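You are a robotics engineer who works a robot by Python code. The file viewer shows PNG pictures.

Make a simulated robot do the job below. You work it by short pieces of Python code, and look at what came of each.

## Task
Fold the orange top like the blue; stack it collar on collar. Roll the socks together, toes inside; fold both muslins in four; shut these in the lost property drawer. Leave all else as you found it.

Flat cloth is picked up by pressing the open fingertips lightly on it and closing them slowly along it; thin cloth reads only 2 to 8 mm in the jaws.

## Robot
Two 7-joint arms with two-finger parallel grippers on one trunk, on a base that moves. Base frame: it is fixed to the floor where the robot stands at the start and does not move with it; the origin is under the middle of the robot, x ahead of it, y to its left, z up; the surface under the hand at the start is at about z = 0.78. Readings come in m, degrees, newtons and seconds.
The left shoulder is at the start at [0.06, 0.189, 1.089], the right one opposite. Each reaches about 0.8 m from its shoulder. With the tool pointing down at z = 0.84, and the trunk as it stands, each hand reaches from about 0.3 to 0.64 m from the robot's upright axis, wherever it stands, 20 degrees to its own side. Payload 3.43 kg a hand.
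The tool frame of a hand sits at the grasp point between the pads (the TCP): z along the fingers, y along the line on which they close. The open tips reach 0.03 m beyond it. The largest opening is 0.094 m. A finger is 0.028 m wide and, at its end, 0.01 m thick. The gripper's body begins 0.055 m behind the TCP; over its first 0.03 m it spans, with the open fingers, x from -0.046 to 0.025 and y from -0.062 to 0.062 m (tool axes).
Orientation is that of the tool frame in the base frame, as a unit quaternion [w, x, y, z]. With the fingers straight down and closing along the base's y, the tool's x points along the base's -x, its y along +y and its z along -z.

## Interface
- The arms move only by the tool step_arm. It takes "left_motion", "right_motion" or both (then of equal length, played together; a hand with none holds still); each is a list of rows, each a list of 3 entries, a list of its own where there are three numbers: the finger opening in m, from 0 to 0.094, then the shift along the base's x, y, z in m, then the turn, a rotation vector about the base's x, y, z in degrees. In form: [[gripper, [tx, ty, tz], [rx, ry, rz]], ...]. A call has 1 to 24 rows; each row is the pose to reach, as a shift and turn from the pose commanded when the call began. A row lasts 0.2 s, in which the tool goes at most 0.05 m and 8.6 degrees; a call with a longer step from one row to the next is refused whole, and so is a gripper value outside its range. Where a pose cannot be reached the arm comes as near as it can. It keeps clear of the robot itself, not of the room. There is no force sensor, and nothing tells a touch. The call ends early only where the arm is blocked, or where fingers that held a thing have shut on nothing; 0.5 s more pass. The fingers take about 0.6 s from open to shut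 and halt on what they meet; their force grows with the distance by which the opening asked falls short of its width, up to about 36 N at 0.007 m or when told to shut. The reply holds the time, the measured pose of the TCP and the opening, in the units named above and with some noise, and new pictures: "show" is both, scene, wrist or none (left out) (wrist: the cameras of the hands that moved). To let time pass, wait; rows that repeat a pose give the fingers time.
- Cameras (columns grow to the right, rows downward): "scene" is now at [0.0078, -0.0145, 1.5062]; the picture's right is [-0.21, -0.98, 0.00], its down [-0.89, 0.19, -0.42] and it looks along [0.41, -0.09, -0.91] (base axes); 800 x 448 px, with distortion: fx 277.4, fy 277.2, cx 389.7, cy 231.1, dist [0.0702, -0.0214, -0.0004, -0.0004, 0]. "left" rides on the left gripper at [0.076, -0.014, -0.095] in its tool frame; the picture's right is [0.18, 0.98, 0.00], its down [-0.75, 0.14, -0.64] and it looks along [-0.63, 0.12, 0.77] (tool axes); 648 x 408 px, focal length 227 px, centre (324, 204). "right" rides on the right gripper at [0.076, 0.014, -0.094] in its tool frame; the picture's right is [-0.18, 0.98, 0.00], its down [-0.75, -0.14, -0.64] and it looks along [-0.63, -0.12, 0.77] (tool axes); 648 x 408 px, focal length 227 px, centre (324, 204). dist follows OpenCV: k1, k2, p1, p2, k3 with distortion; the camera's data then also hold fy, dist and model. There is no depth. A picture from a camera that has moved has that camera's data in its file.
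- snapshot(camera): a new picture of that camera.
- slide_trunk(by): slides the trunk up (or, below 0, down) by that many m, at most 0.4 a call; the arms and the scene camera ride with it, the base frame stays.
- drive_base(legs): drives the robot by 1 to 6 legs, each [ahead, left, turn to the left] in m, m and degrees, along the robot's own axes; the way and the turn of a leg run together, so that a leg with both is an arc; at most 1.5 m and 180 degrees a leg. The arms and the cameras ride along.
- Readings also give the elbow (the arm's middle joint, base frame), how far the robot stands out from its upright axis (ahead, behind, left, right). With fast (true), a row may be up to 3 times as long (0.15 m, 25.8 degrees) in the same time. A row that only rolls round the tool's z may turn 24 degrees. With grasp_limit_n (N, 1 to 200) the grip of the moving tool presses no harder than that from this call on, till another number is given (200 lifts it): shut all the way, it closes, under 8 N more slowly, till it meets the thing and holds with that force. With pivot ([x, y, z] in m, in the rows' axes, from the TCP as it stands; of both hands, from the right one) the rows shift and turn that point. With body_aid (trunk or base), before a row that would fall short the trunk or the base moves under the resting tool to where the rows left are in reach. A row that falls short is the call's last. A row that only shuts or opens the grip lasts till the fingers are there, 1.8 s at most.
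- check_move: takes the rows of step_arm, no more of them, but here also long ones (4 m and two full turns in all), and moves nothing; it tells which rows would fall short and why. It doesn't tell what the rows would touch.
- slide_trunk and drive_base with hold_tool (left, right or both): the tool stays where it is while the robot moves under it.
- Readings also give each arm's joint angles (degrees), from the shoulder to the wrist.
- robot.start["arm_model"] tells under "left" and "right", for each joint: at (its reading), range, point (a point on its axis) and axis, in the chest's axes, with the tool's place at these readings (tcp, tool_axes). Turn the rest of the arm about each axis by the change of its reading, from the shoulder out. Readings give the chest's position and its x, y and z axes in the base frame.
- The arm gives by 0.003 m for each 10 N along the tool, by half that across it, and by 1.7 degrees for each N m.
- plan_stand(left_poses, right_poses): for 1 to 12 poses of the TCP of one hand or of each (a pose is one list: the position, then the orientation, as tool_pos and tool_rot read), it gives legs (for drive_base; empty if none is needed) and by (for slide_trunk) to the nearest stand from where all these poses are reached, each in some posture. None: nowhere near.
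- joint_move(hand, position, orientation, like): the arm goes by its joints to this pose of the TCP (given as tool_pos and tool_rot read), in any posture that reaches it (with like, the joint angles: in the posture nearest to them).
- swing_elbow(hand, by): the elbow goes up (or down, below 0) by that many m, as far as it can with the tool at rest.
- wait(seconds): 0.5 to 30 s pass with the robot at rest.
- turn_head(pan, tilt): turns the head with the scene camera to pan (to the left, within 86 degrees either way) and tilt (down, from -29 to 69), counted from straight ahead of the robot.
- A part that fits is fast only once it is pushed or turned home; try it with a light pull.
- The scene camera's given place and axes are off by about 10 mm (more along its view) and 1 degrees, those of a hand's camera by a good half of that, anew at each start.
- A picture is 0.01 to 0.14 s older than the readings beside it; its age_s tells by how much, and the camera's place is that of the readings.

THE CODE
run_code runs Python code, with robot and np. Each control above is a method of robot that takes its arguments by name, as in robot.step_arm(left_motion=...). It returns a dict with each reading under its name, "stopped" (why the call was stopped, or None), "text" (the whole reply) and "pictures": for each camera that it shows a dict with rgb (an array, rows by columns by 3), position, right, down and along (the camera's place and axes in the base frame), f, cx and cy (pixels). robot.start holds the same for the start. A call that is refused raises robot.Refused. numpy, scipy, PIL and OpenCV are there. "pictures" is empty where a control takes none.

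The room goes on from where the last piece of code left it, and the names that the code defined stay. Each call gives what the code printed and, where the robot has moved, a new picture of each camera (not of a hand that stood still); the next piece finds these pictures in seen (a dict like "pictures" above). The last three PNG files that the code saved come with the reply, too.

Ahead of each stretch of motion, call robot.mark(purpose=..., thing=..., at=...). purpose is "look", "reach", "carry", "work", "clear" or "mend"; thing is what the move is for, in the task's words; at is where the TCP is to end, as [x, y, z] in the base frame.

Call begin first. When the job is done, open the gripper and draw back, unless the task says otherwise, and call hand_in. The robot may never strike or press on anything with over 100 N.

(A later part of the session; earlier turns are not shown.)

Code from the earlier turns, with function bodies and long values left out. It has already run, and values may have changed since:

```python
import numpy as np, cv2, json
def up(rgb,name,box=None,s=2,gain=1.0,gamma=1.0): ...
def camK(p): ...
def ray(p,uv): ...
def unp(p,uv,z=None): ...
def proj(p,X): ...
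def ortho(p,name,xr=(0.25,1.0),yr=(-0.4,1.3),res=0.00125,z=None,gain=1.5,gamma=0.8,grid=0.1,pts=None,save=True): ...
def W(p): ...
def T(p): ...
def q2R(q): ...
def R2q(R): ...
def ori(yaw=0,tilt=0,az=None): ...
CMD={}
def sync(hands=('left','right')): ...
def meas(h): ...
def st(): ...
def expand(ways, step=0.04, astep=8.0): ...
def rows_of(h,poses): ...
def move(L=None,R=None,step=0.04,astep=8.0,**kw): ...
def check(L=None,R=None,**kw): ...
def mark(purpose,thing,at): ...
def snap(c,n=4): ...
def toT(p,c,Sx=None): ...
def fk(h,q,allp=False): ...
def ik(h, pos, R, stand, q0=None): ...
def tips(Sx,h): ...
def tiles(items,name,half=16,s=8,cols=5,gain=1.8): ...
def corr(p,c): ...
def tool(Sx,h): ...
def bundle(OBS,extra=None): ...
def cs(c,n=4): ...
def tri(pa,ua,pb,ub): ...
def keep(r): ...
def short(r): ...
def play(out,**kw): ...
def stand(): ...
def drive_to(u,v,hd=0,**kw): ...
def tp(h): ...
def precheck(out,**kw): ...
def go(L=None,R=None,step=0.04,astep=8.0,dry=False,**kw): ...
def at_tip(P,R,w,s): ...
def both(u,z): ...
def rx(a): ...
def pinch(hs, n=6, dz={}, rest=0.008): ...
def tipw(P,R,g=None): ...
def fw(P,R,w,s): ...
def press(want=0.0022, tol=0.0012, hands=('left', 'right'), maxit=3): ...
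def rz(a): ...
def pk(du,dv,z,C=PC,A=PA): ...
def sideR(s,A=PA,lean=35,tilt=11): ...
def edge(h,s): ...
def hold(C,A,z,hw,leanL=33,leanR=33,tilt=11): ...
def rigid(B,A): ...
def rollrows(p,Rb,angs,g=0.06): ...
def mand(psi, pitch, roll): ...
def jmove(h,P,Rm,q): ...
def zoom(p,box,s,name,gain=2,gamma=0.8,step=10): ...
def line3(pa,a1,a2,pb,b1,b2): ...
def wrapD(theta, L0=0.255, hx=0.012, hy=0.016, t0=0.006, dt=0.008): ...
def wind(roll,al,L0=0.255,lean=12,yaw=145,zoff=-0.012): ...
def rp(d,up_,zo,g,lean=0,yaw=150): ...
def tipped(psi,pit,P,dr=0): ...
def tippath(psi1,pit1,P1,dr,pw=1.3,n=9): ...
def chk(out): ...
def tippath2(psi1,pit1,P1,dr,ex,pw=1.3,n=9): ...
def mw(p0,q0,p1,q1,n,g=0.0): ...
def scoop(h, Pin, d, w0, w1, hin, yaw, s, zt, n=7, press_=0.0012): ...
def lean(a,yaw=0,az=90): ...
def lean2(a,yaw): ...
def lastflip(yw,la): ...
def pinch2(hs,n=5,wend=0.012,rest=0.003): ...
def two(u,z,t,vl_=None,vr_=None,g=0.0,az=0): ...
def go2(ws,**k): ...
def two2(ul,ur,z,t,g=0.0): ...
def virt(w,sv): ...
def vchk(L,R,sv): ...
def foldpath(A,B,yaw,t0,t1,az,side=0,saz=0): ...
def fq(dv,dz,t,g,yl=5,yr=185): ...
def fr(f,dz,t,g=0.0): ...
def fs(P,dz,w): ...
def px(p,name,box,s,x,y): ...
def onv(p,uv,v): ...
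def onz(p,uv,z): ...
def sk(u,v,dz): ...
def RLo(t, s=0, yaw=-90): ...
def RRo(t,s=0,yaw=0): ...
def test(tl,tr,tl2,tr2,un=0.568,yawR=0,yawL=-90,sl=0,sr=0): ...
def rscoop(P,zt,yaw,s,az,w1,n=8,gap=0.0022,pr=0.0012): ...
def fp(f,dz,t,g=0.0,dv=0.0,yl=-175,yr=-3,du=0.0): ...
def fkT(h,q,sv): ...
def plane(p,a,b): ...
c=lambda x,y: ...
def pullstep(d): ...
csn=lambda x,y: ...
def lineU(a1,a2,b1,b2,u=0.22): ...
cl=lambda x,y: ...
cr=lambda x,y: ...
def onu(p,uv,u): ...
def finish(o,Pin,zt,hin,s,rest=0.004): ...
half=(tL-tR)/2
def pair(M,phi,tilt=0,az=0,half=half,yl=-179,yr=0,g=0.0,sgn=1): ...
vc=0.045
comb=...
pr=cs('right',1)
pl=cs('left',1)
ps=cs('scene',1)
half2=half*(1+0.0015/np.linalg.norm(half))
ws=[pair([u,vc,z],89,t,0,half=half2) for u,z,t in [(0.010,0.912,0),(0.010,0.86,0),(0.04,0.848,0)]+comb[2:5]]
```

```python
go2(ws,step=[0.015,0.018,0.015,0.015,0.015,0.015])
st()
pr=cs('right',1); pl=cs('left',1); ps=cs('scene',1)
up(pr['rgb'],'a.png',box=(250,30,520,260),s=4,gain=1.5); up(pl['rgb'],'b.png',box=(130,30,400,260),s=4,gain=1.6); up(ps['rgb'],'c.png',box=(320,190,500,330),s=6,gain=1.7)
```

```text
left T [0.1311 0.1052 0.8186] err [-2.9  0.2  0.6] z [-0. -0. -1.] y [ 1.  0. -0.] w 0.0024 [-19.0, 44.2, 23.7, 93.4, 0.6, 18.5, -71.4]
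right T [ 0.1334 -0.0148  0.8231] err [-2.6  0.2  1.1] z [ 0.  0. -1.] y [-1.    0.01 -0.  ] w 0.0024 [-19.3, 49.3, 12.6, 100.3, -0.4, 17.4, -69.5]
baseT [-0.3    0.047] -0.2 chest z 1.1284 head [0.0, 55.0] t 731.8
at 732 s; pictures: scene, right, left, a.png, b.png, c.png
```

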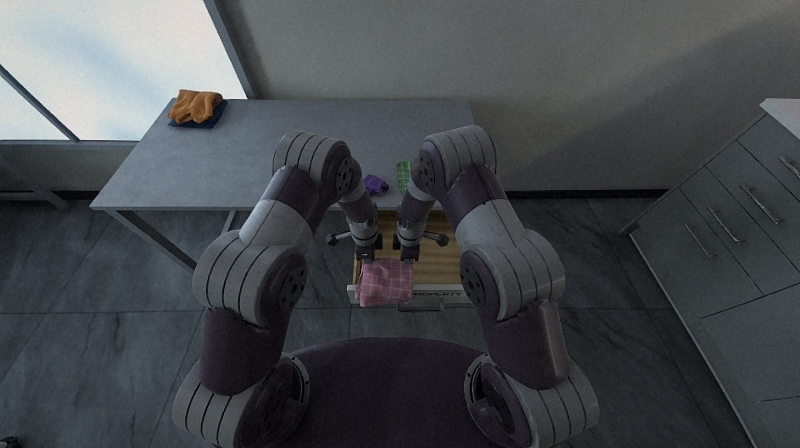

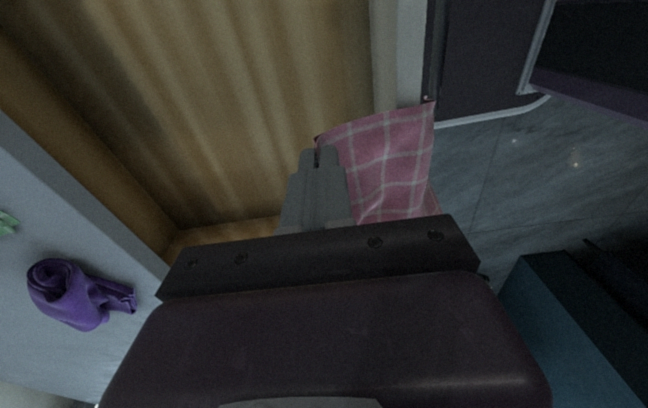

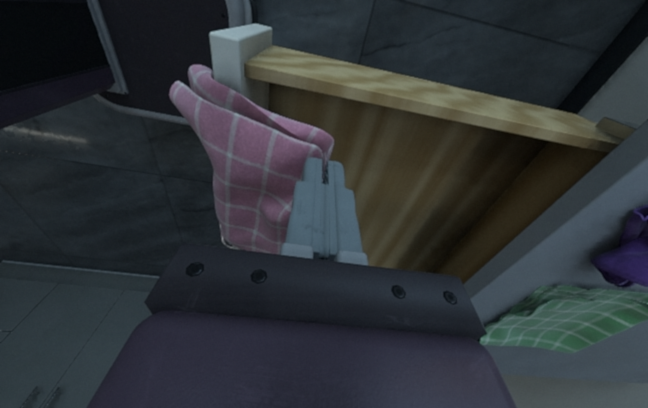

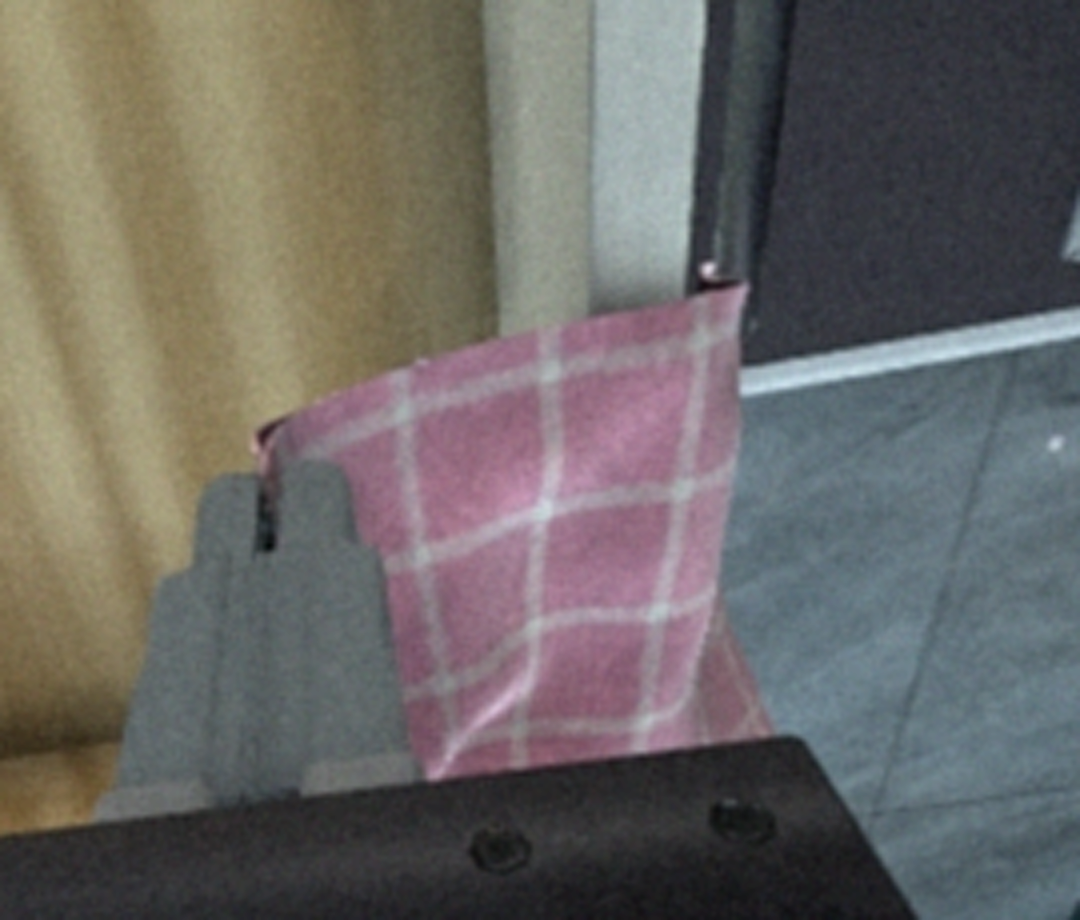

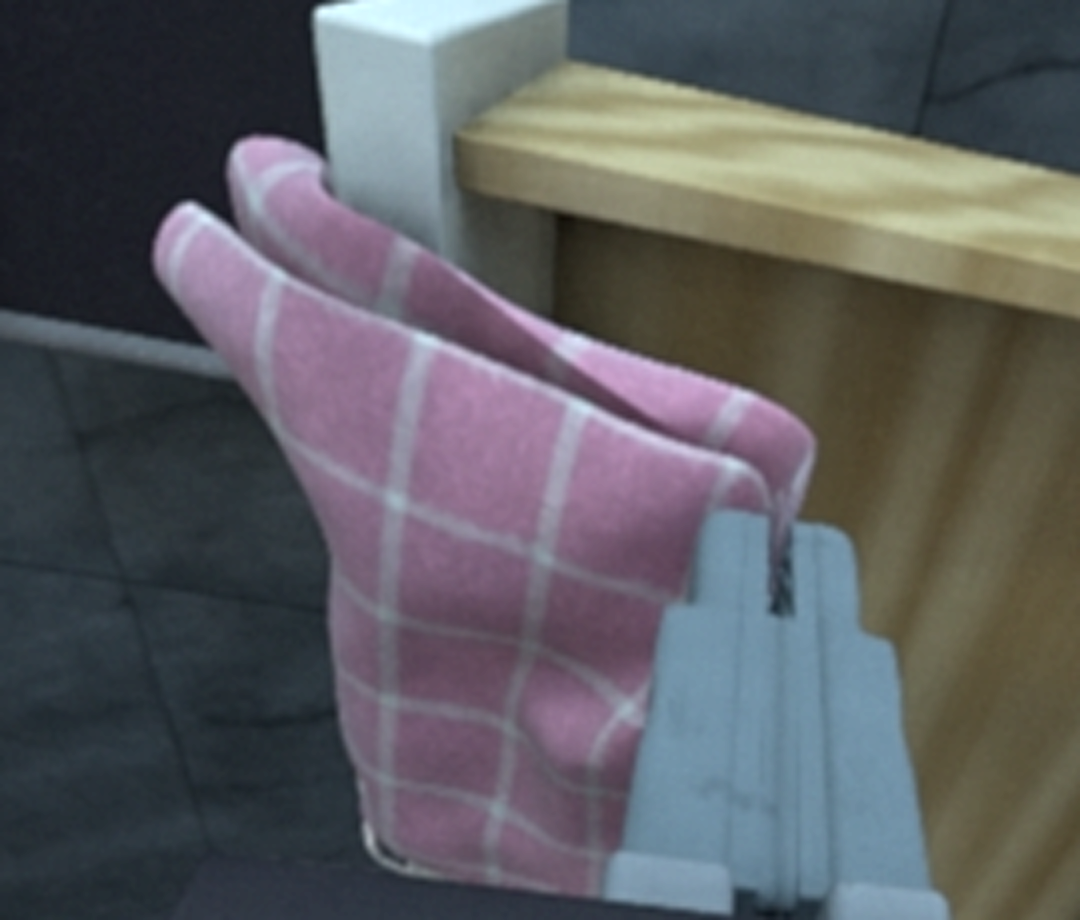

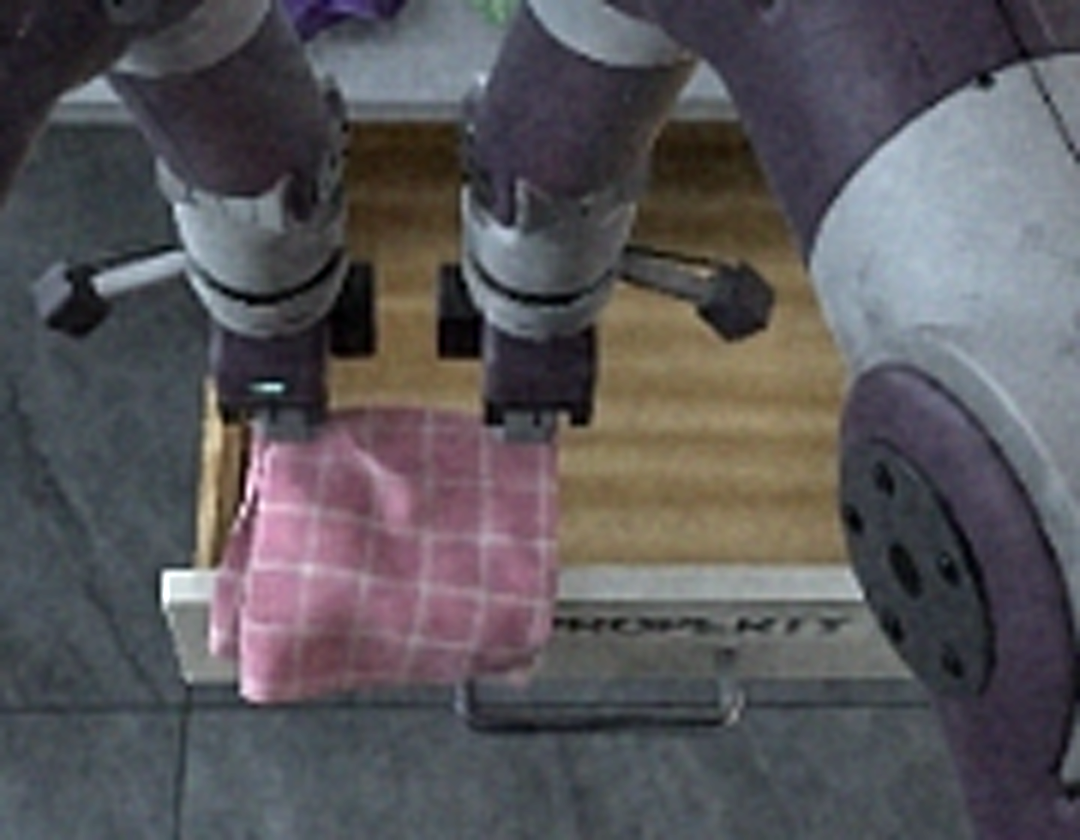

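```python
mark('carry','pink muslin',[0.27,0.033,0.69])
vc=0.033
ws=[pair([u,v,z],89,0,0,half=half2) for u,v,z in [(0.158,0.038,0.762),(0.183,vc,0.733),(0.21,vc,0.708),(0.238,vc,0.68)]]
go2(ws,step=0.018)
st()
pr=cs('right',1); pl=cs('left',1); ps=cs('scene',1)
up(pr['rgb'],'a.png',box=(250,30,520,260),s=4,gain=1.5); up(pl['rgb'],'b.png',box=(130,30,400,260),s=4,gain=1.8); up(ps['rgb'],'c.png',box=(320,190,500,330),s=6,gain=1.7)
```

```text
left T [0.2349 0.0935 0.7088] err [-2.1  0.5  0.8] z [ 0. -0. -1.] y [1. 0. 0.] w 0.0024 [-16.4, 79.0, 11.6, 56.0, 0.1, 32.9, -73.6]
right T [ 0.2372 -0.0262  0.7129] err [-1.8  0.8  0.9] z [ 0. -0. -1.] y [-1.    0.01 -0.  ] w 0.0024 [-14.1, 81.0, 4.1, 63.4, -0.4, 31.0, -74.9]
baseT [-0.3    0.047] -0.2 chest z 1.1284 head [0.0, 55.0] t 735.4
at 735 s; pictures: scene, right, left, a.png, b.png, c.png
```

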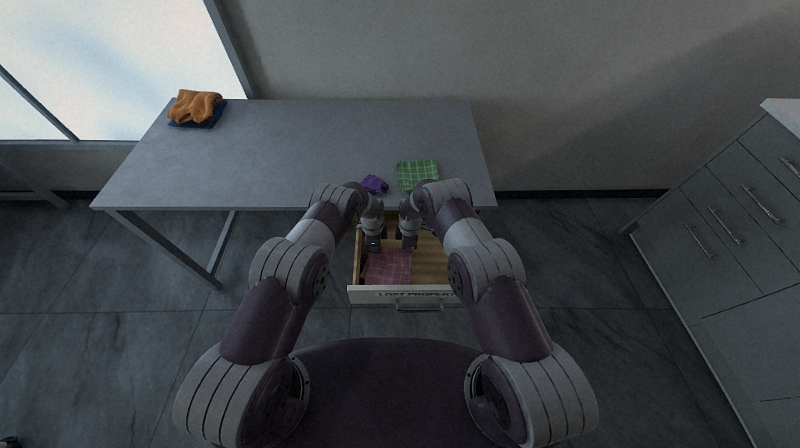

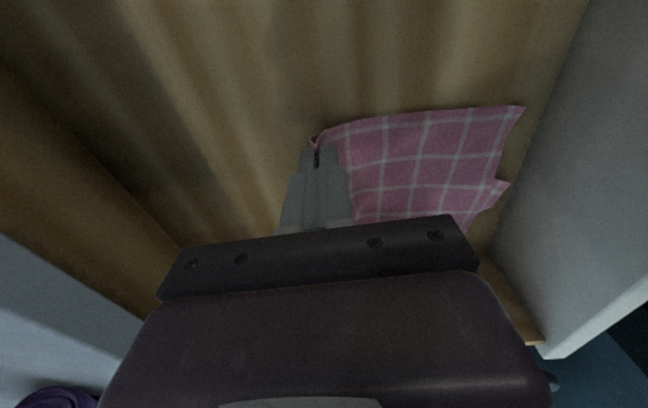

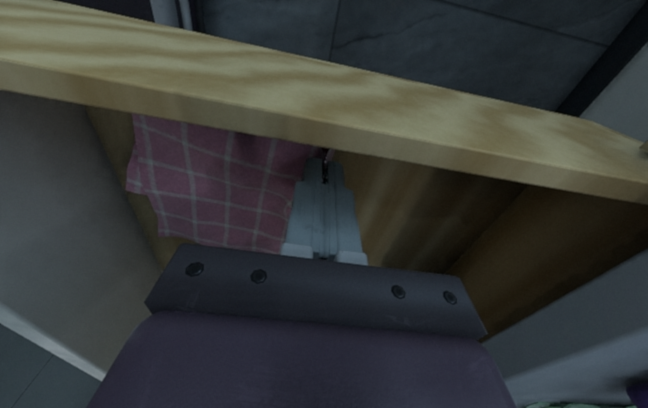

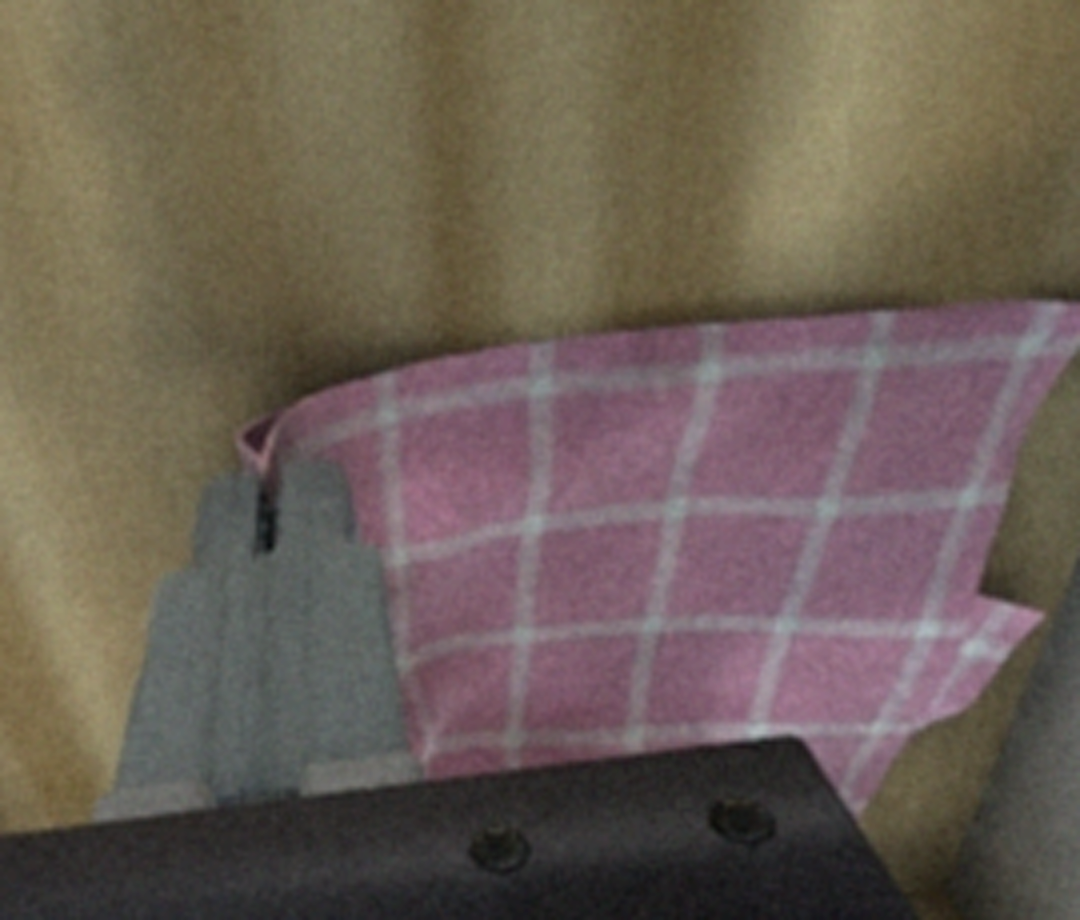

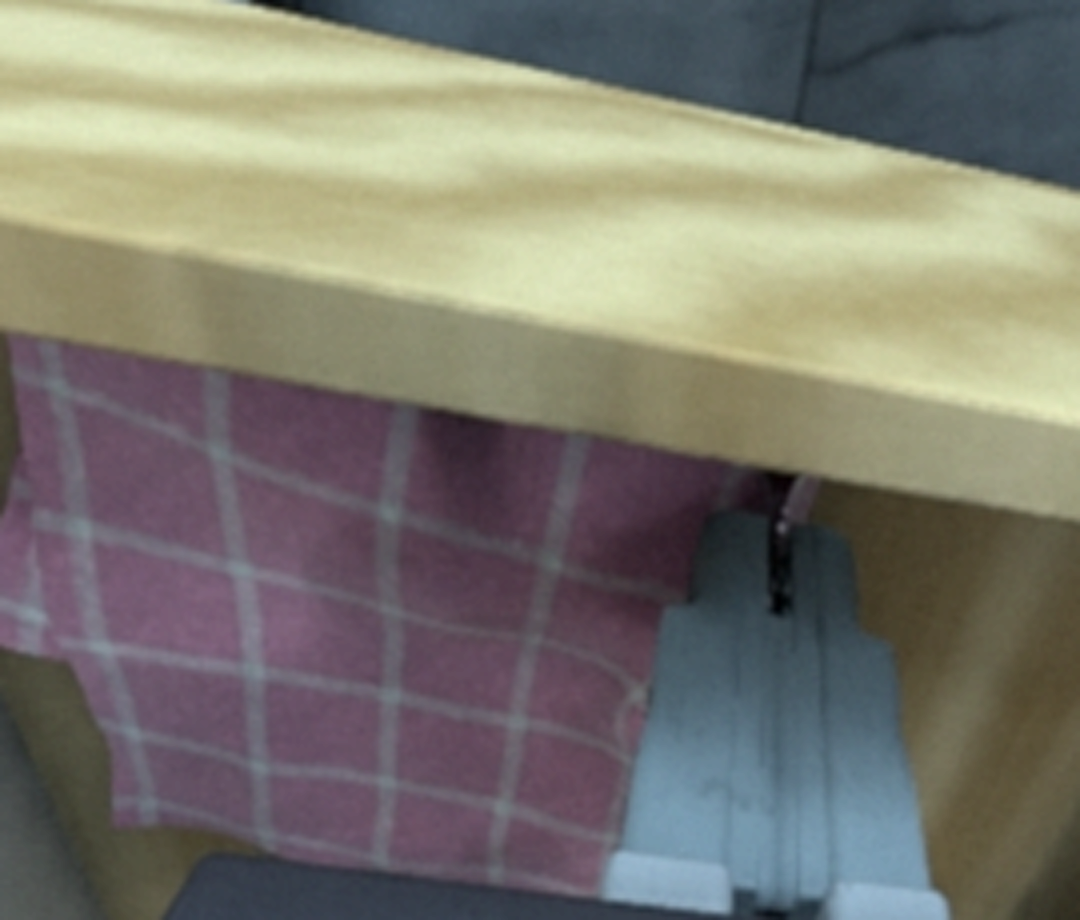

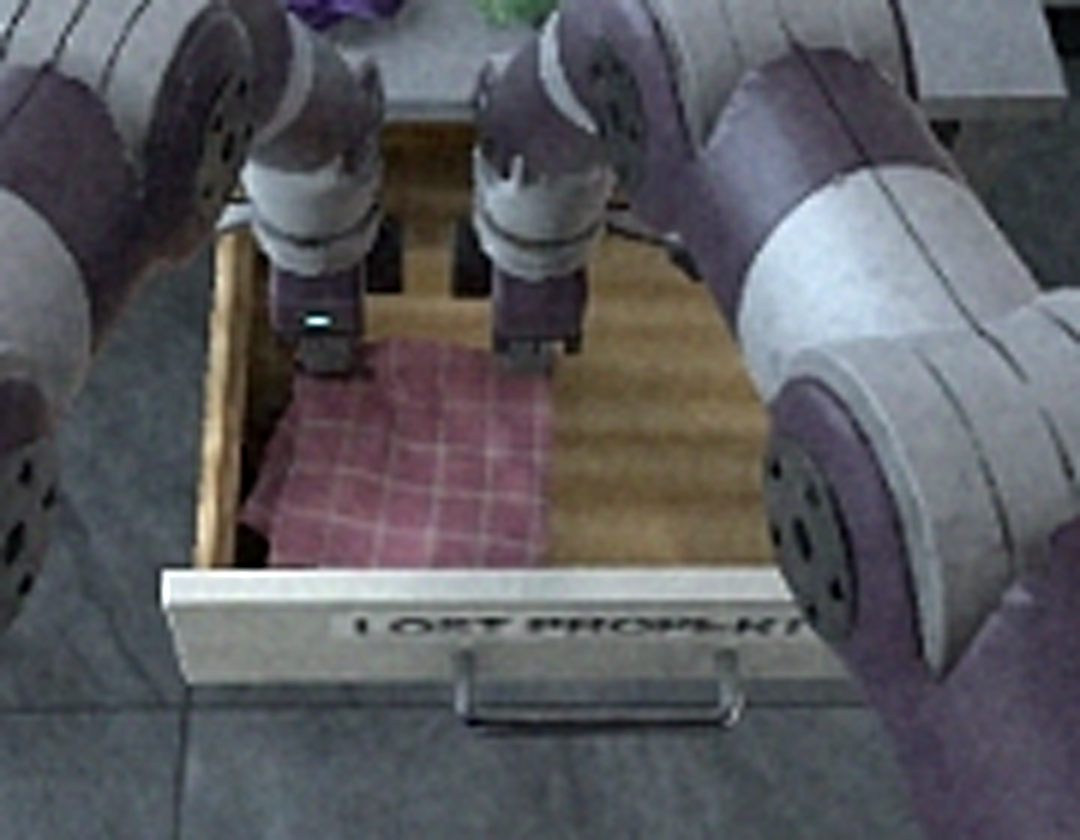

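```python
pr=cs('right',8); pl=cs('left',8); ps=cs('scene',8)
ortho(pr,'a.png',xr=(0.05,0.29),yr=(-0.10,0.18),res=0.0003,z=0.662,grid=0.02,gain=1.7)
ortho(ps,'b.png',xr=(0.05,0.29),yr=(-0.10,0.18),res=0.0003,z=0.662,grid=0.02,gain=2.3)
up(pr['rgb'],'c.png',box=(290,85,550,250),s=5,gain=1.7)
```

```text
at 735 s; pictures: a.png, b.png, c.png
```

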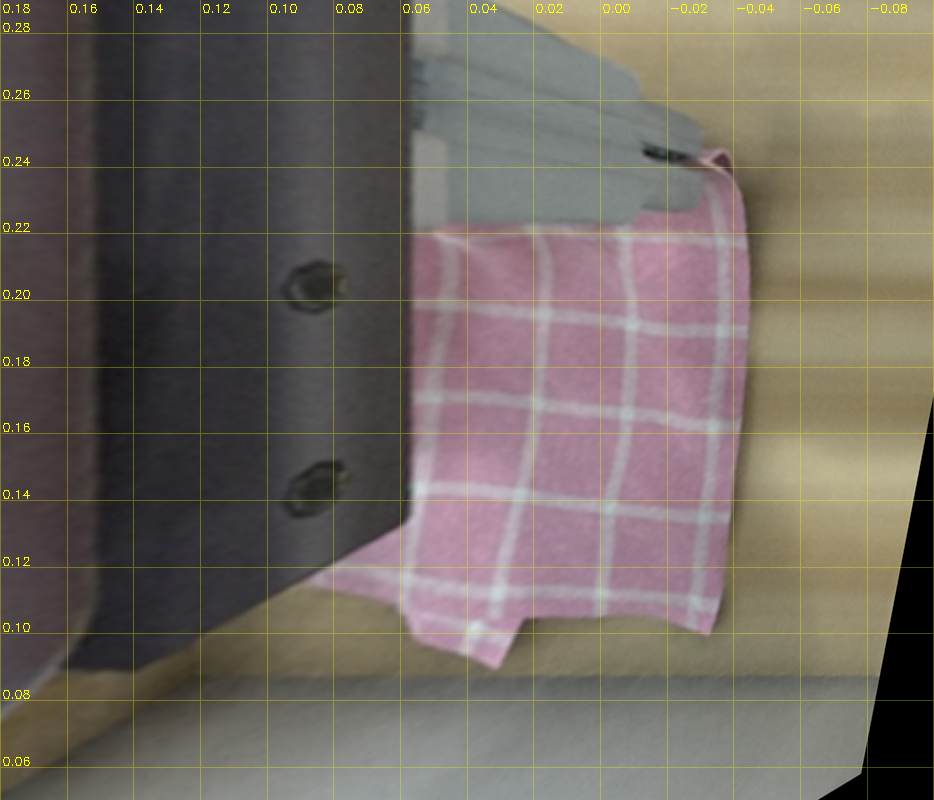

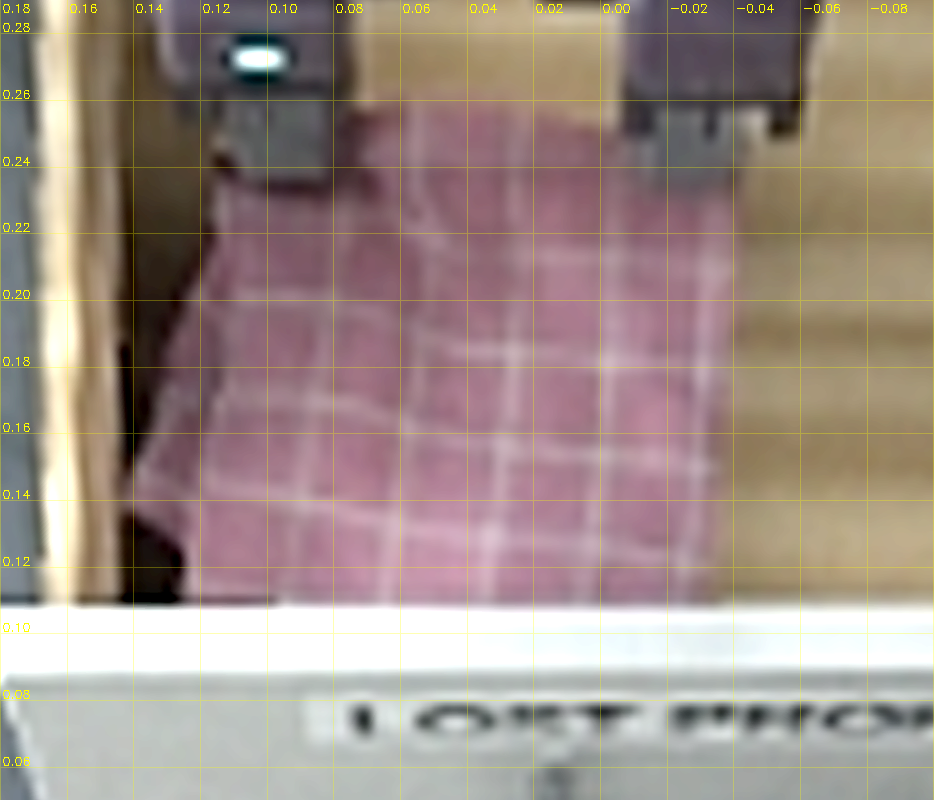

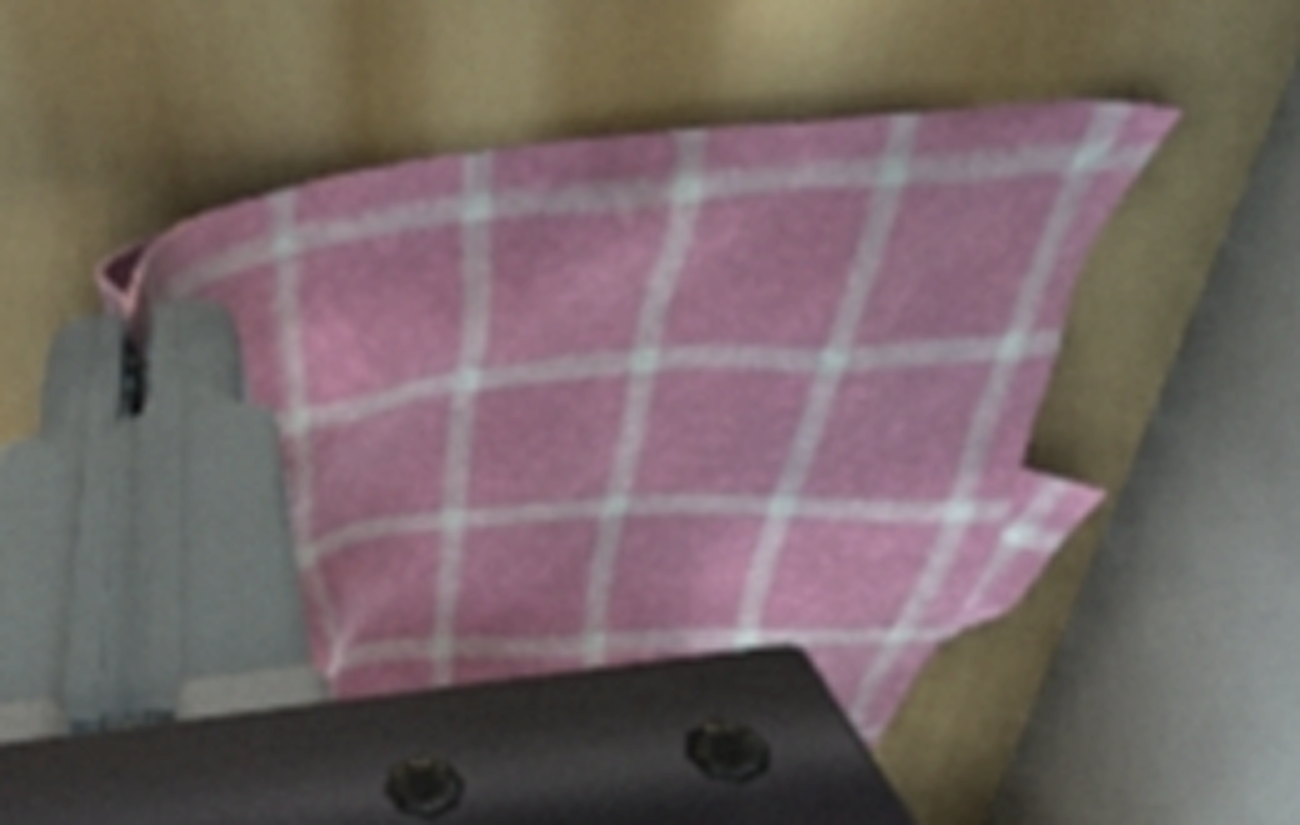

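```python
Rm=CMD['right'][1]; P0=meas('right')
for uv in ((186,247),(452,214),(157,296),(480,261)):
    o,d=ray(pr,np.array(uv,float)); ol=Rm.inv().apply(o-P0); dl_=Rm.inv().apply(d[0]); t=(0.025-ol[0])/dl_[0]; print(uv,np.round(ol+t*dl_,4))
print('table edge by right cam',onz(pr,(70,277),0.776),onz(pr,(10,240),0.776))
up(pr['rgb'],'a.png',s=2,gain=1.6)
```

```text
(186, 247) [ 0.025  -0.0412 -0.0566]
(452, 214) [ 0.025   0.0455 -0.0555]
(157, 296) [ 0.025  -0.0409 -0.0742]
(480, 261) [ 0.025   0.0451 -0.0724]
table edge by right cam [ 0.31910292 -0.05119183  0.776     ] [ 0.31939179 -0.07054773  0.776     ]
at 735 s; pictures: a.png
```

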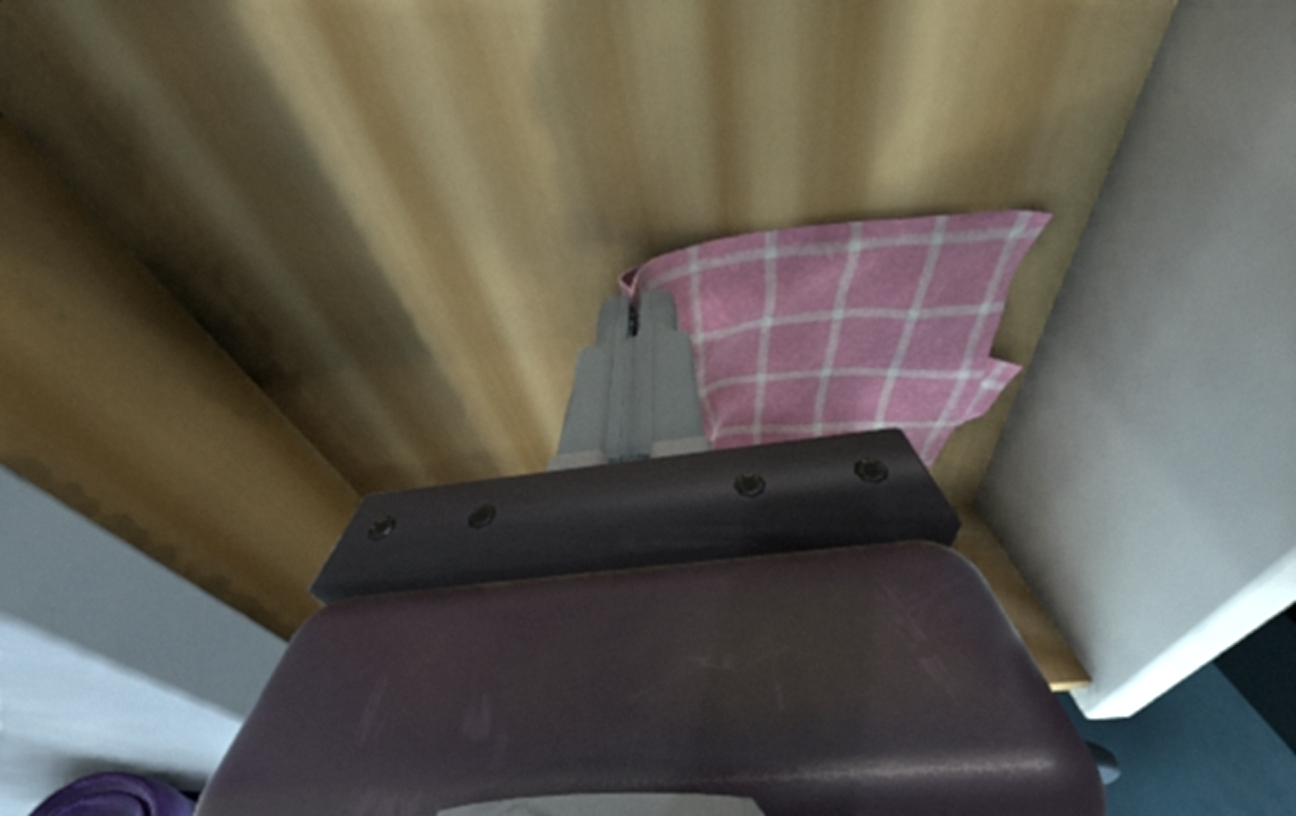

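```python
mark('mend','pink muslin',[0.285,-0.012,0.685])
ws=[pair([u,v,z],89,0,0,half=half2) for u,v,z in [(0.247,0.015,0.668),(0.265,-0.012,0.661),(0.285,-0.014,0.656)]]
go2(ws,step=0.014)
st()
pr=cs('right',4); pl=cs('left',4)
up(pr['rgb'],'a.png',box=(280,70,600,270),s=4,gain=1.7); up(pl['rgb'],'b.png',box=(50,50,370,270),s=4,gain=2.0)
```

```text
CHECK(7 rows): left hand would fall short: row 7 (row 7: joint 6 at its end (1 is at the shoulder); short by 0.01 m and 0.0 degrees; the last pose is in reach with the trunk moved by -0.05 m; with body_aid the robot looks for a place from which the rows are in reach)
Traceback (most recent call last):
  File "code276", line 3, in <module>
    go2(ws,step=0.014)
    ~~~^^^^^^^^^^^^^^^
  File "code142", line 6, in go2
    def go2(ws,**k): return go(L=[w[0] for w in ws],R=[w[1] for w in ws],**k)
                            ~~^^^^^^^^^^^^^^^^^^^^^^^^^^^^^^^^^^^^^^^^^^^^^^^
  File "code23", line 16, in go
    if not ok: raise RuntimeError('not run')
               ^^^^^^^^^^^^^^^^^^^^^^^^^^^^^
RuntimeError: not run
at 735 s; pictures: scene
```

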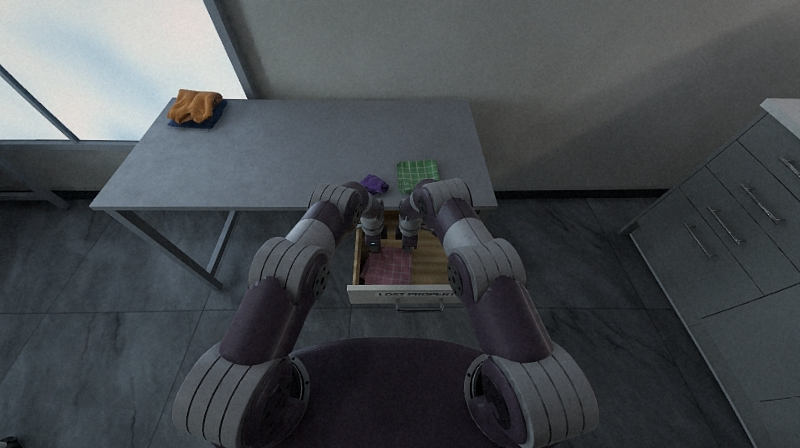

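```python
drive_to(-0.262,0.0); st()
mM=(meas('left')+meas('right'))/2; vc=mM[1]; print(mM)
go2([pair([0.279,vc,0.665],89,half=half2),pair([0.285,vc,0.656],89,half=half2)],step=0.01)
st()
pr=cs('right',4); pl=cs('left',4)
up(pr['rgb'],'a.png',box=(280,70,600,270),s=4,gain=1.7); up(pl['rgb'],'b.png',box=(50,50,370,270),s=4,gain=2.0)
```

```text
left T [0.2727 0.0484 0.7086] err [0. 0. 0.] z [ 0. -0. -1.] y [1. 0. 0.] w 0.0024 [-16.4, 79.1, 11.6, 55.9, 0.1, 32.9, -73.5]
right T [ 0.2752 -0.0718  0.713 ] err [0. 0. 0.] z [ 0.01 -0.   -1.  ] y [-1.    0.01 -0.01] w 0.0024 [-14.0, 81.1, 4.1, 63.4, -0.4, 30.9, -75.0]
baseT [-0.264 -0.006] 0.4 chest z 1.1285 head [0.0, 55.0] t 737.0
[ 0.2739293  -0.01169396  0.7108    ]
left T [0.2844 0.0482 0.6848] err [ 0.4 -0.1  0.8] z [ 0. -0. -1.] y [1. 0. 0.] w 0.0024 [-16.0, 87.5, 8.0, 47.4, 0.3, 37.0, -74.2]
right T [ 0.2864 -0.0718  0.6876] err [ 0.4 -0.1 -0.4] z [-0. -0. -1.] y [-1.    0.02  0.  ] w 0.0024 [-13.7, 88.8, 1.6, 54.6, -0.2, 34.8, -74.9]
baseT [-0.264 -0.006] 0.4 chest z 1.1285 head [0.0, 55.0] t 738.2
at 738 s; pictures: scene, right, left, a.png, b.png
```

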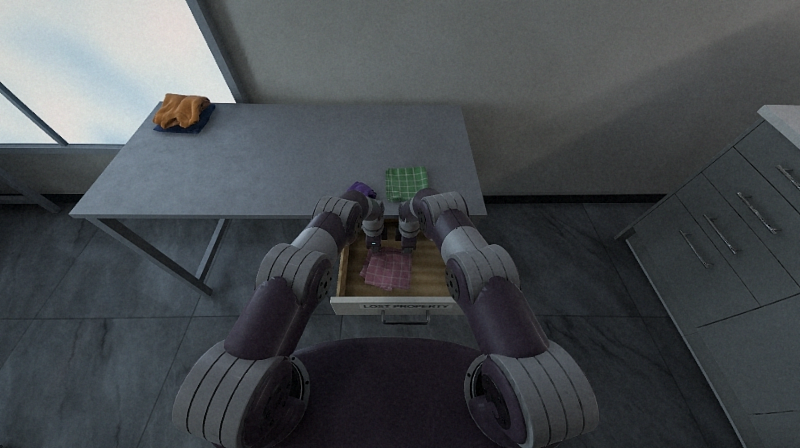

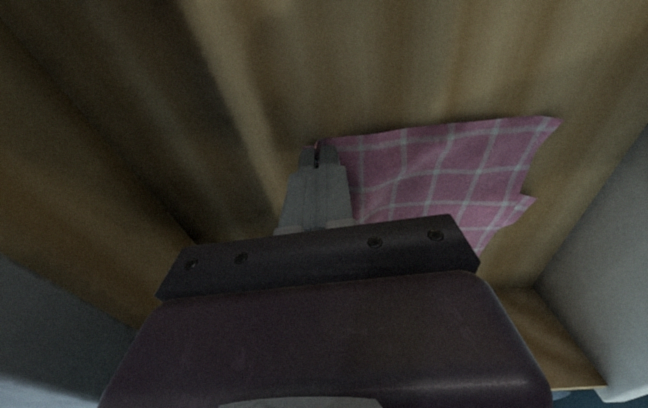

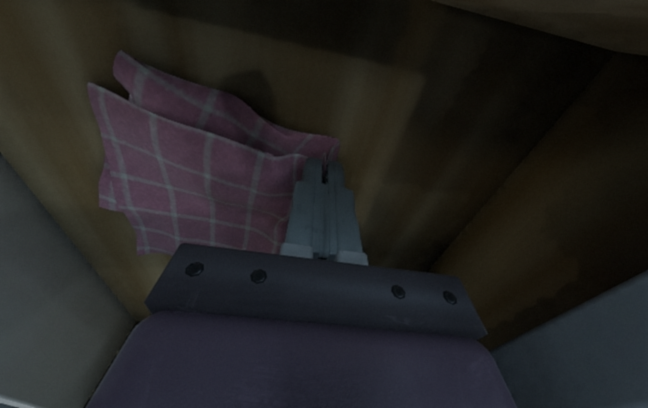

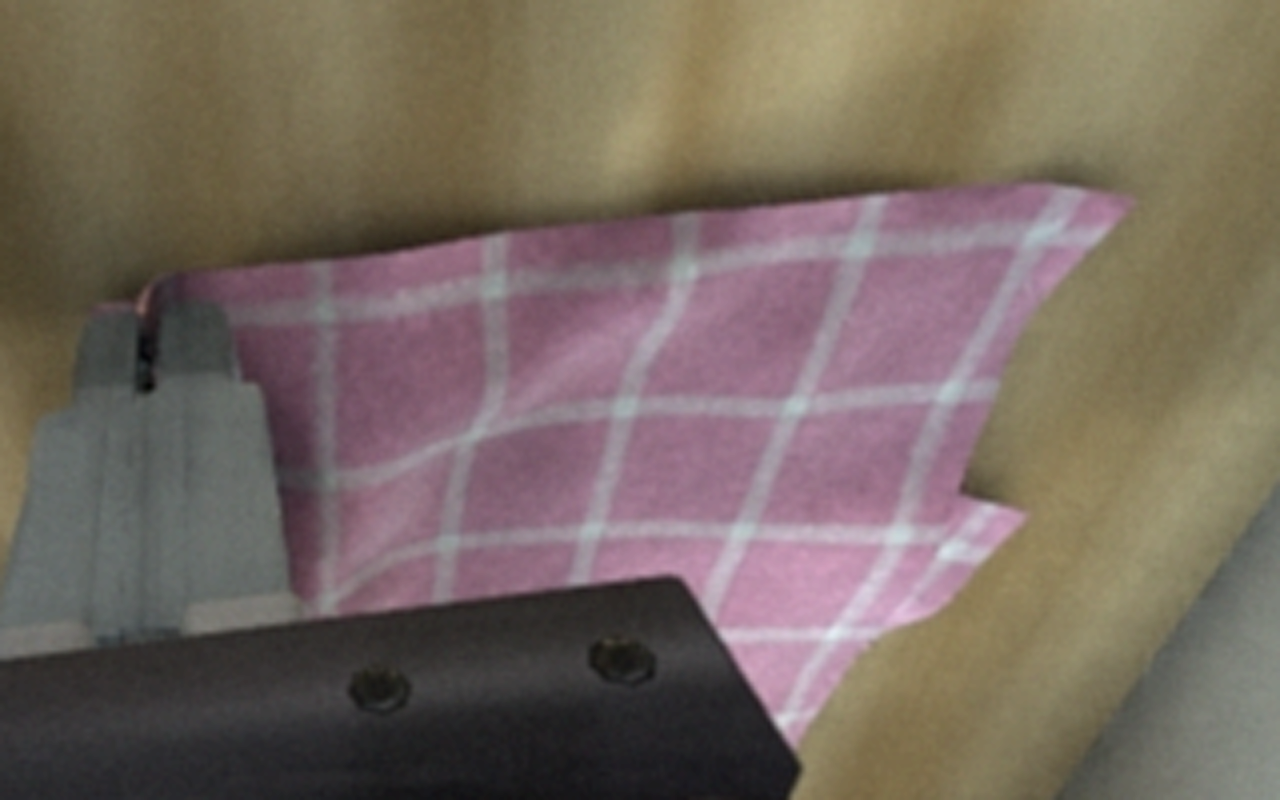

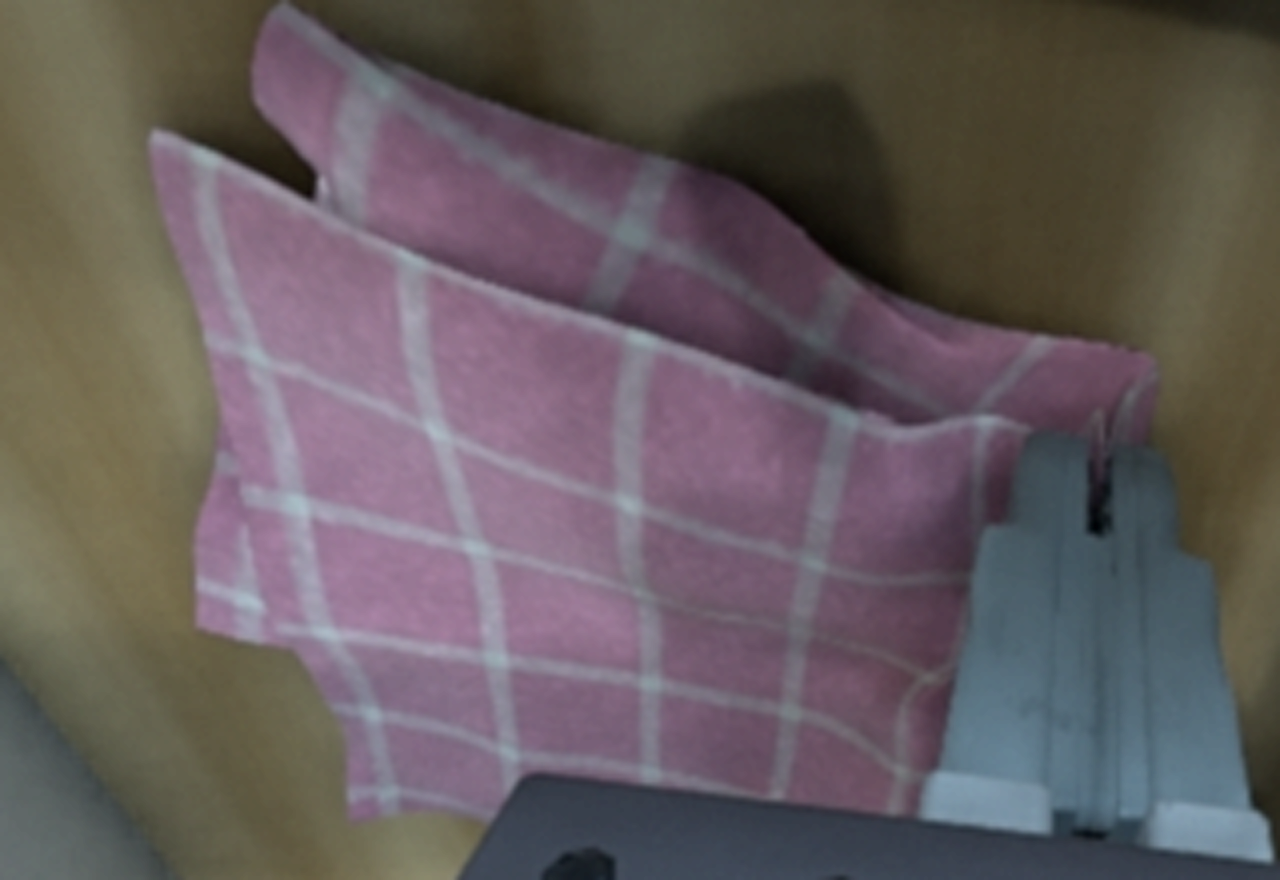

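```python
mark('mend','pink muslin',[0.15,vc,0.73])
go2([pair([0.287,vc,0.657],89,half=half2,g=0.022),pair([0.289,vc,0.69],89,half=half2,g=0.028),pair([0.25,vc+0.005,0.715],89,half=half2,g=0.032),pair([0.16,vc+0.012,0.72],89,half=half2,g=0.034)],step=[0.01,0.017,0.03,0.03])
st()
pr=cs('right',5); pl=cs('left',5); ps=cs('scene',5)
kw=dict(xr=(0.08,0.34),yr=(-0.14,0.16),res=0.0003,grid=0.02)
ortho(pr,'a.png',z=0.654,gain=1.7,**kw); ortho(pl,'b.png',z=0.652,gain=2.0,**kw); ortho(ps,'c.png',z=0.654,gain=2.3,**kw)
```

```text
left T [0.1585 0.0604 0.7479] err [-0.5  0.1 -0.1] z [-0.  0. -1.] y [ 1. -0. -0.] w 0.0324 [-19.6, 54.0, 27.5, 86.3, -1.1, 12.1, -69.7]
right T [ 0.161  -0.0594  0.7521] err [0.  0.3 0.1] z [ 0.  0. -1.] y [-1.    0.02 -0.  ] w 0.0324 [-19.9, 58.4, 17.5, 92.9, -0.2, 10.8, -68.7]
baseT [-0.264 -0.006] 0.4 chest z 1.1284 head [0.0, 55.0] t 740.5
at 740 s; pictures: scene, right, left, a.png, b.png, c.png
```

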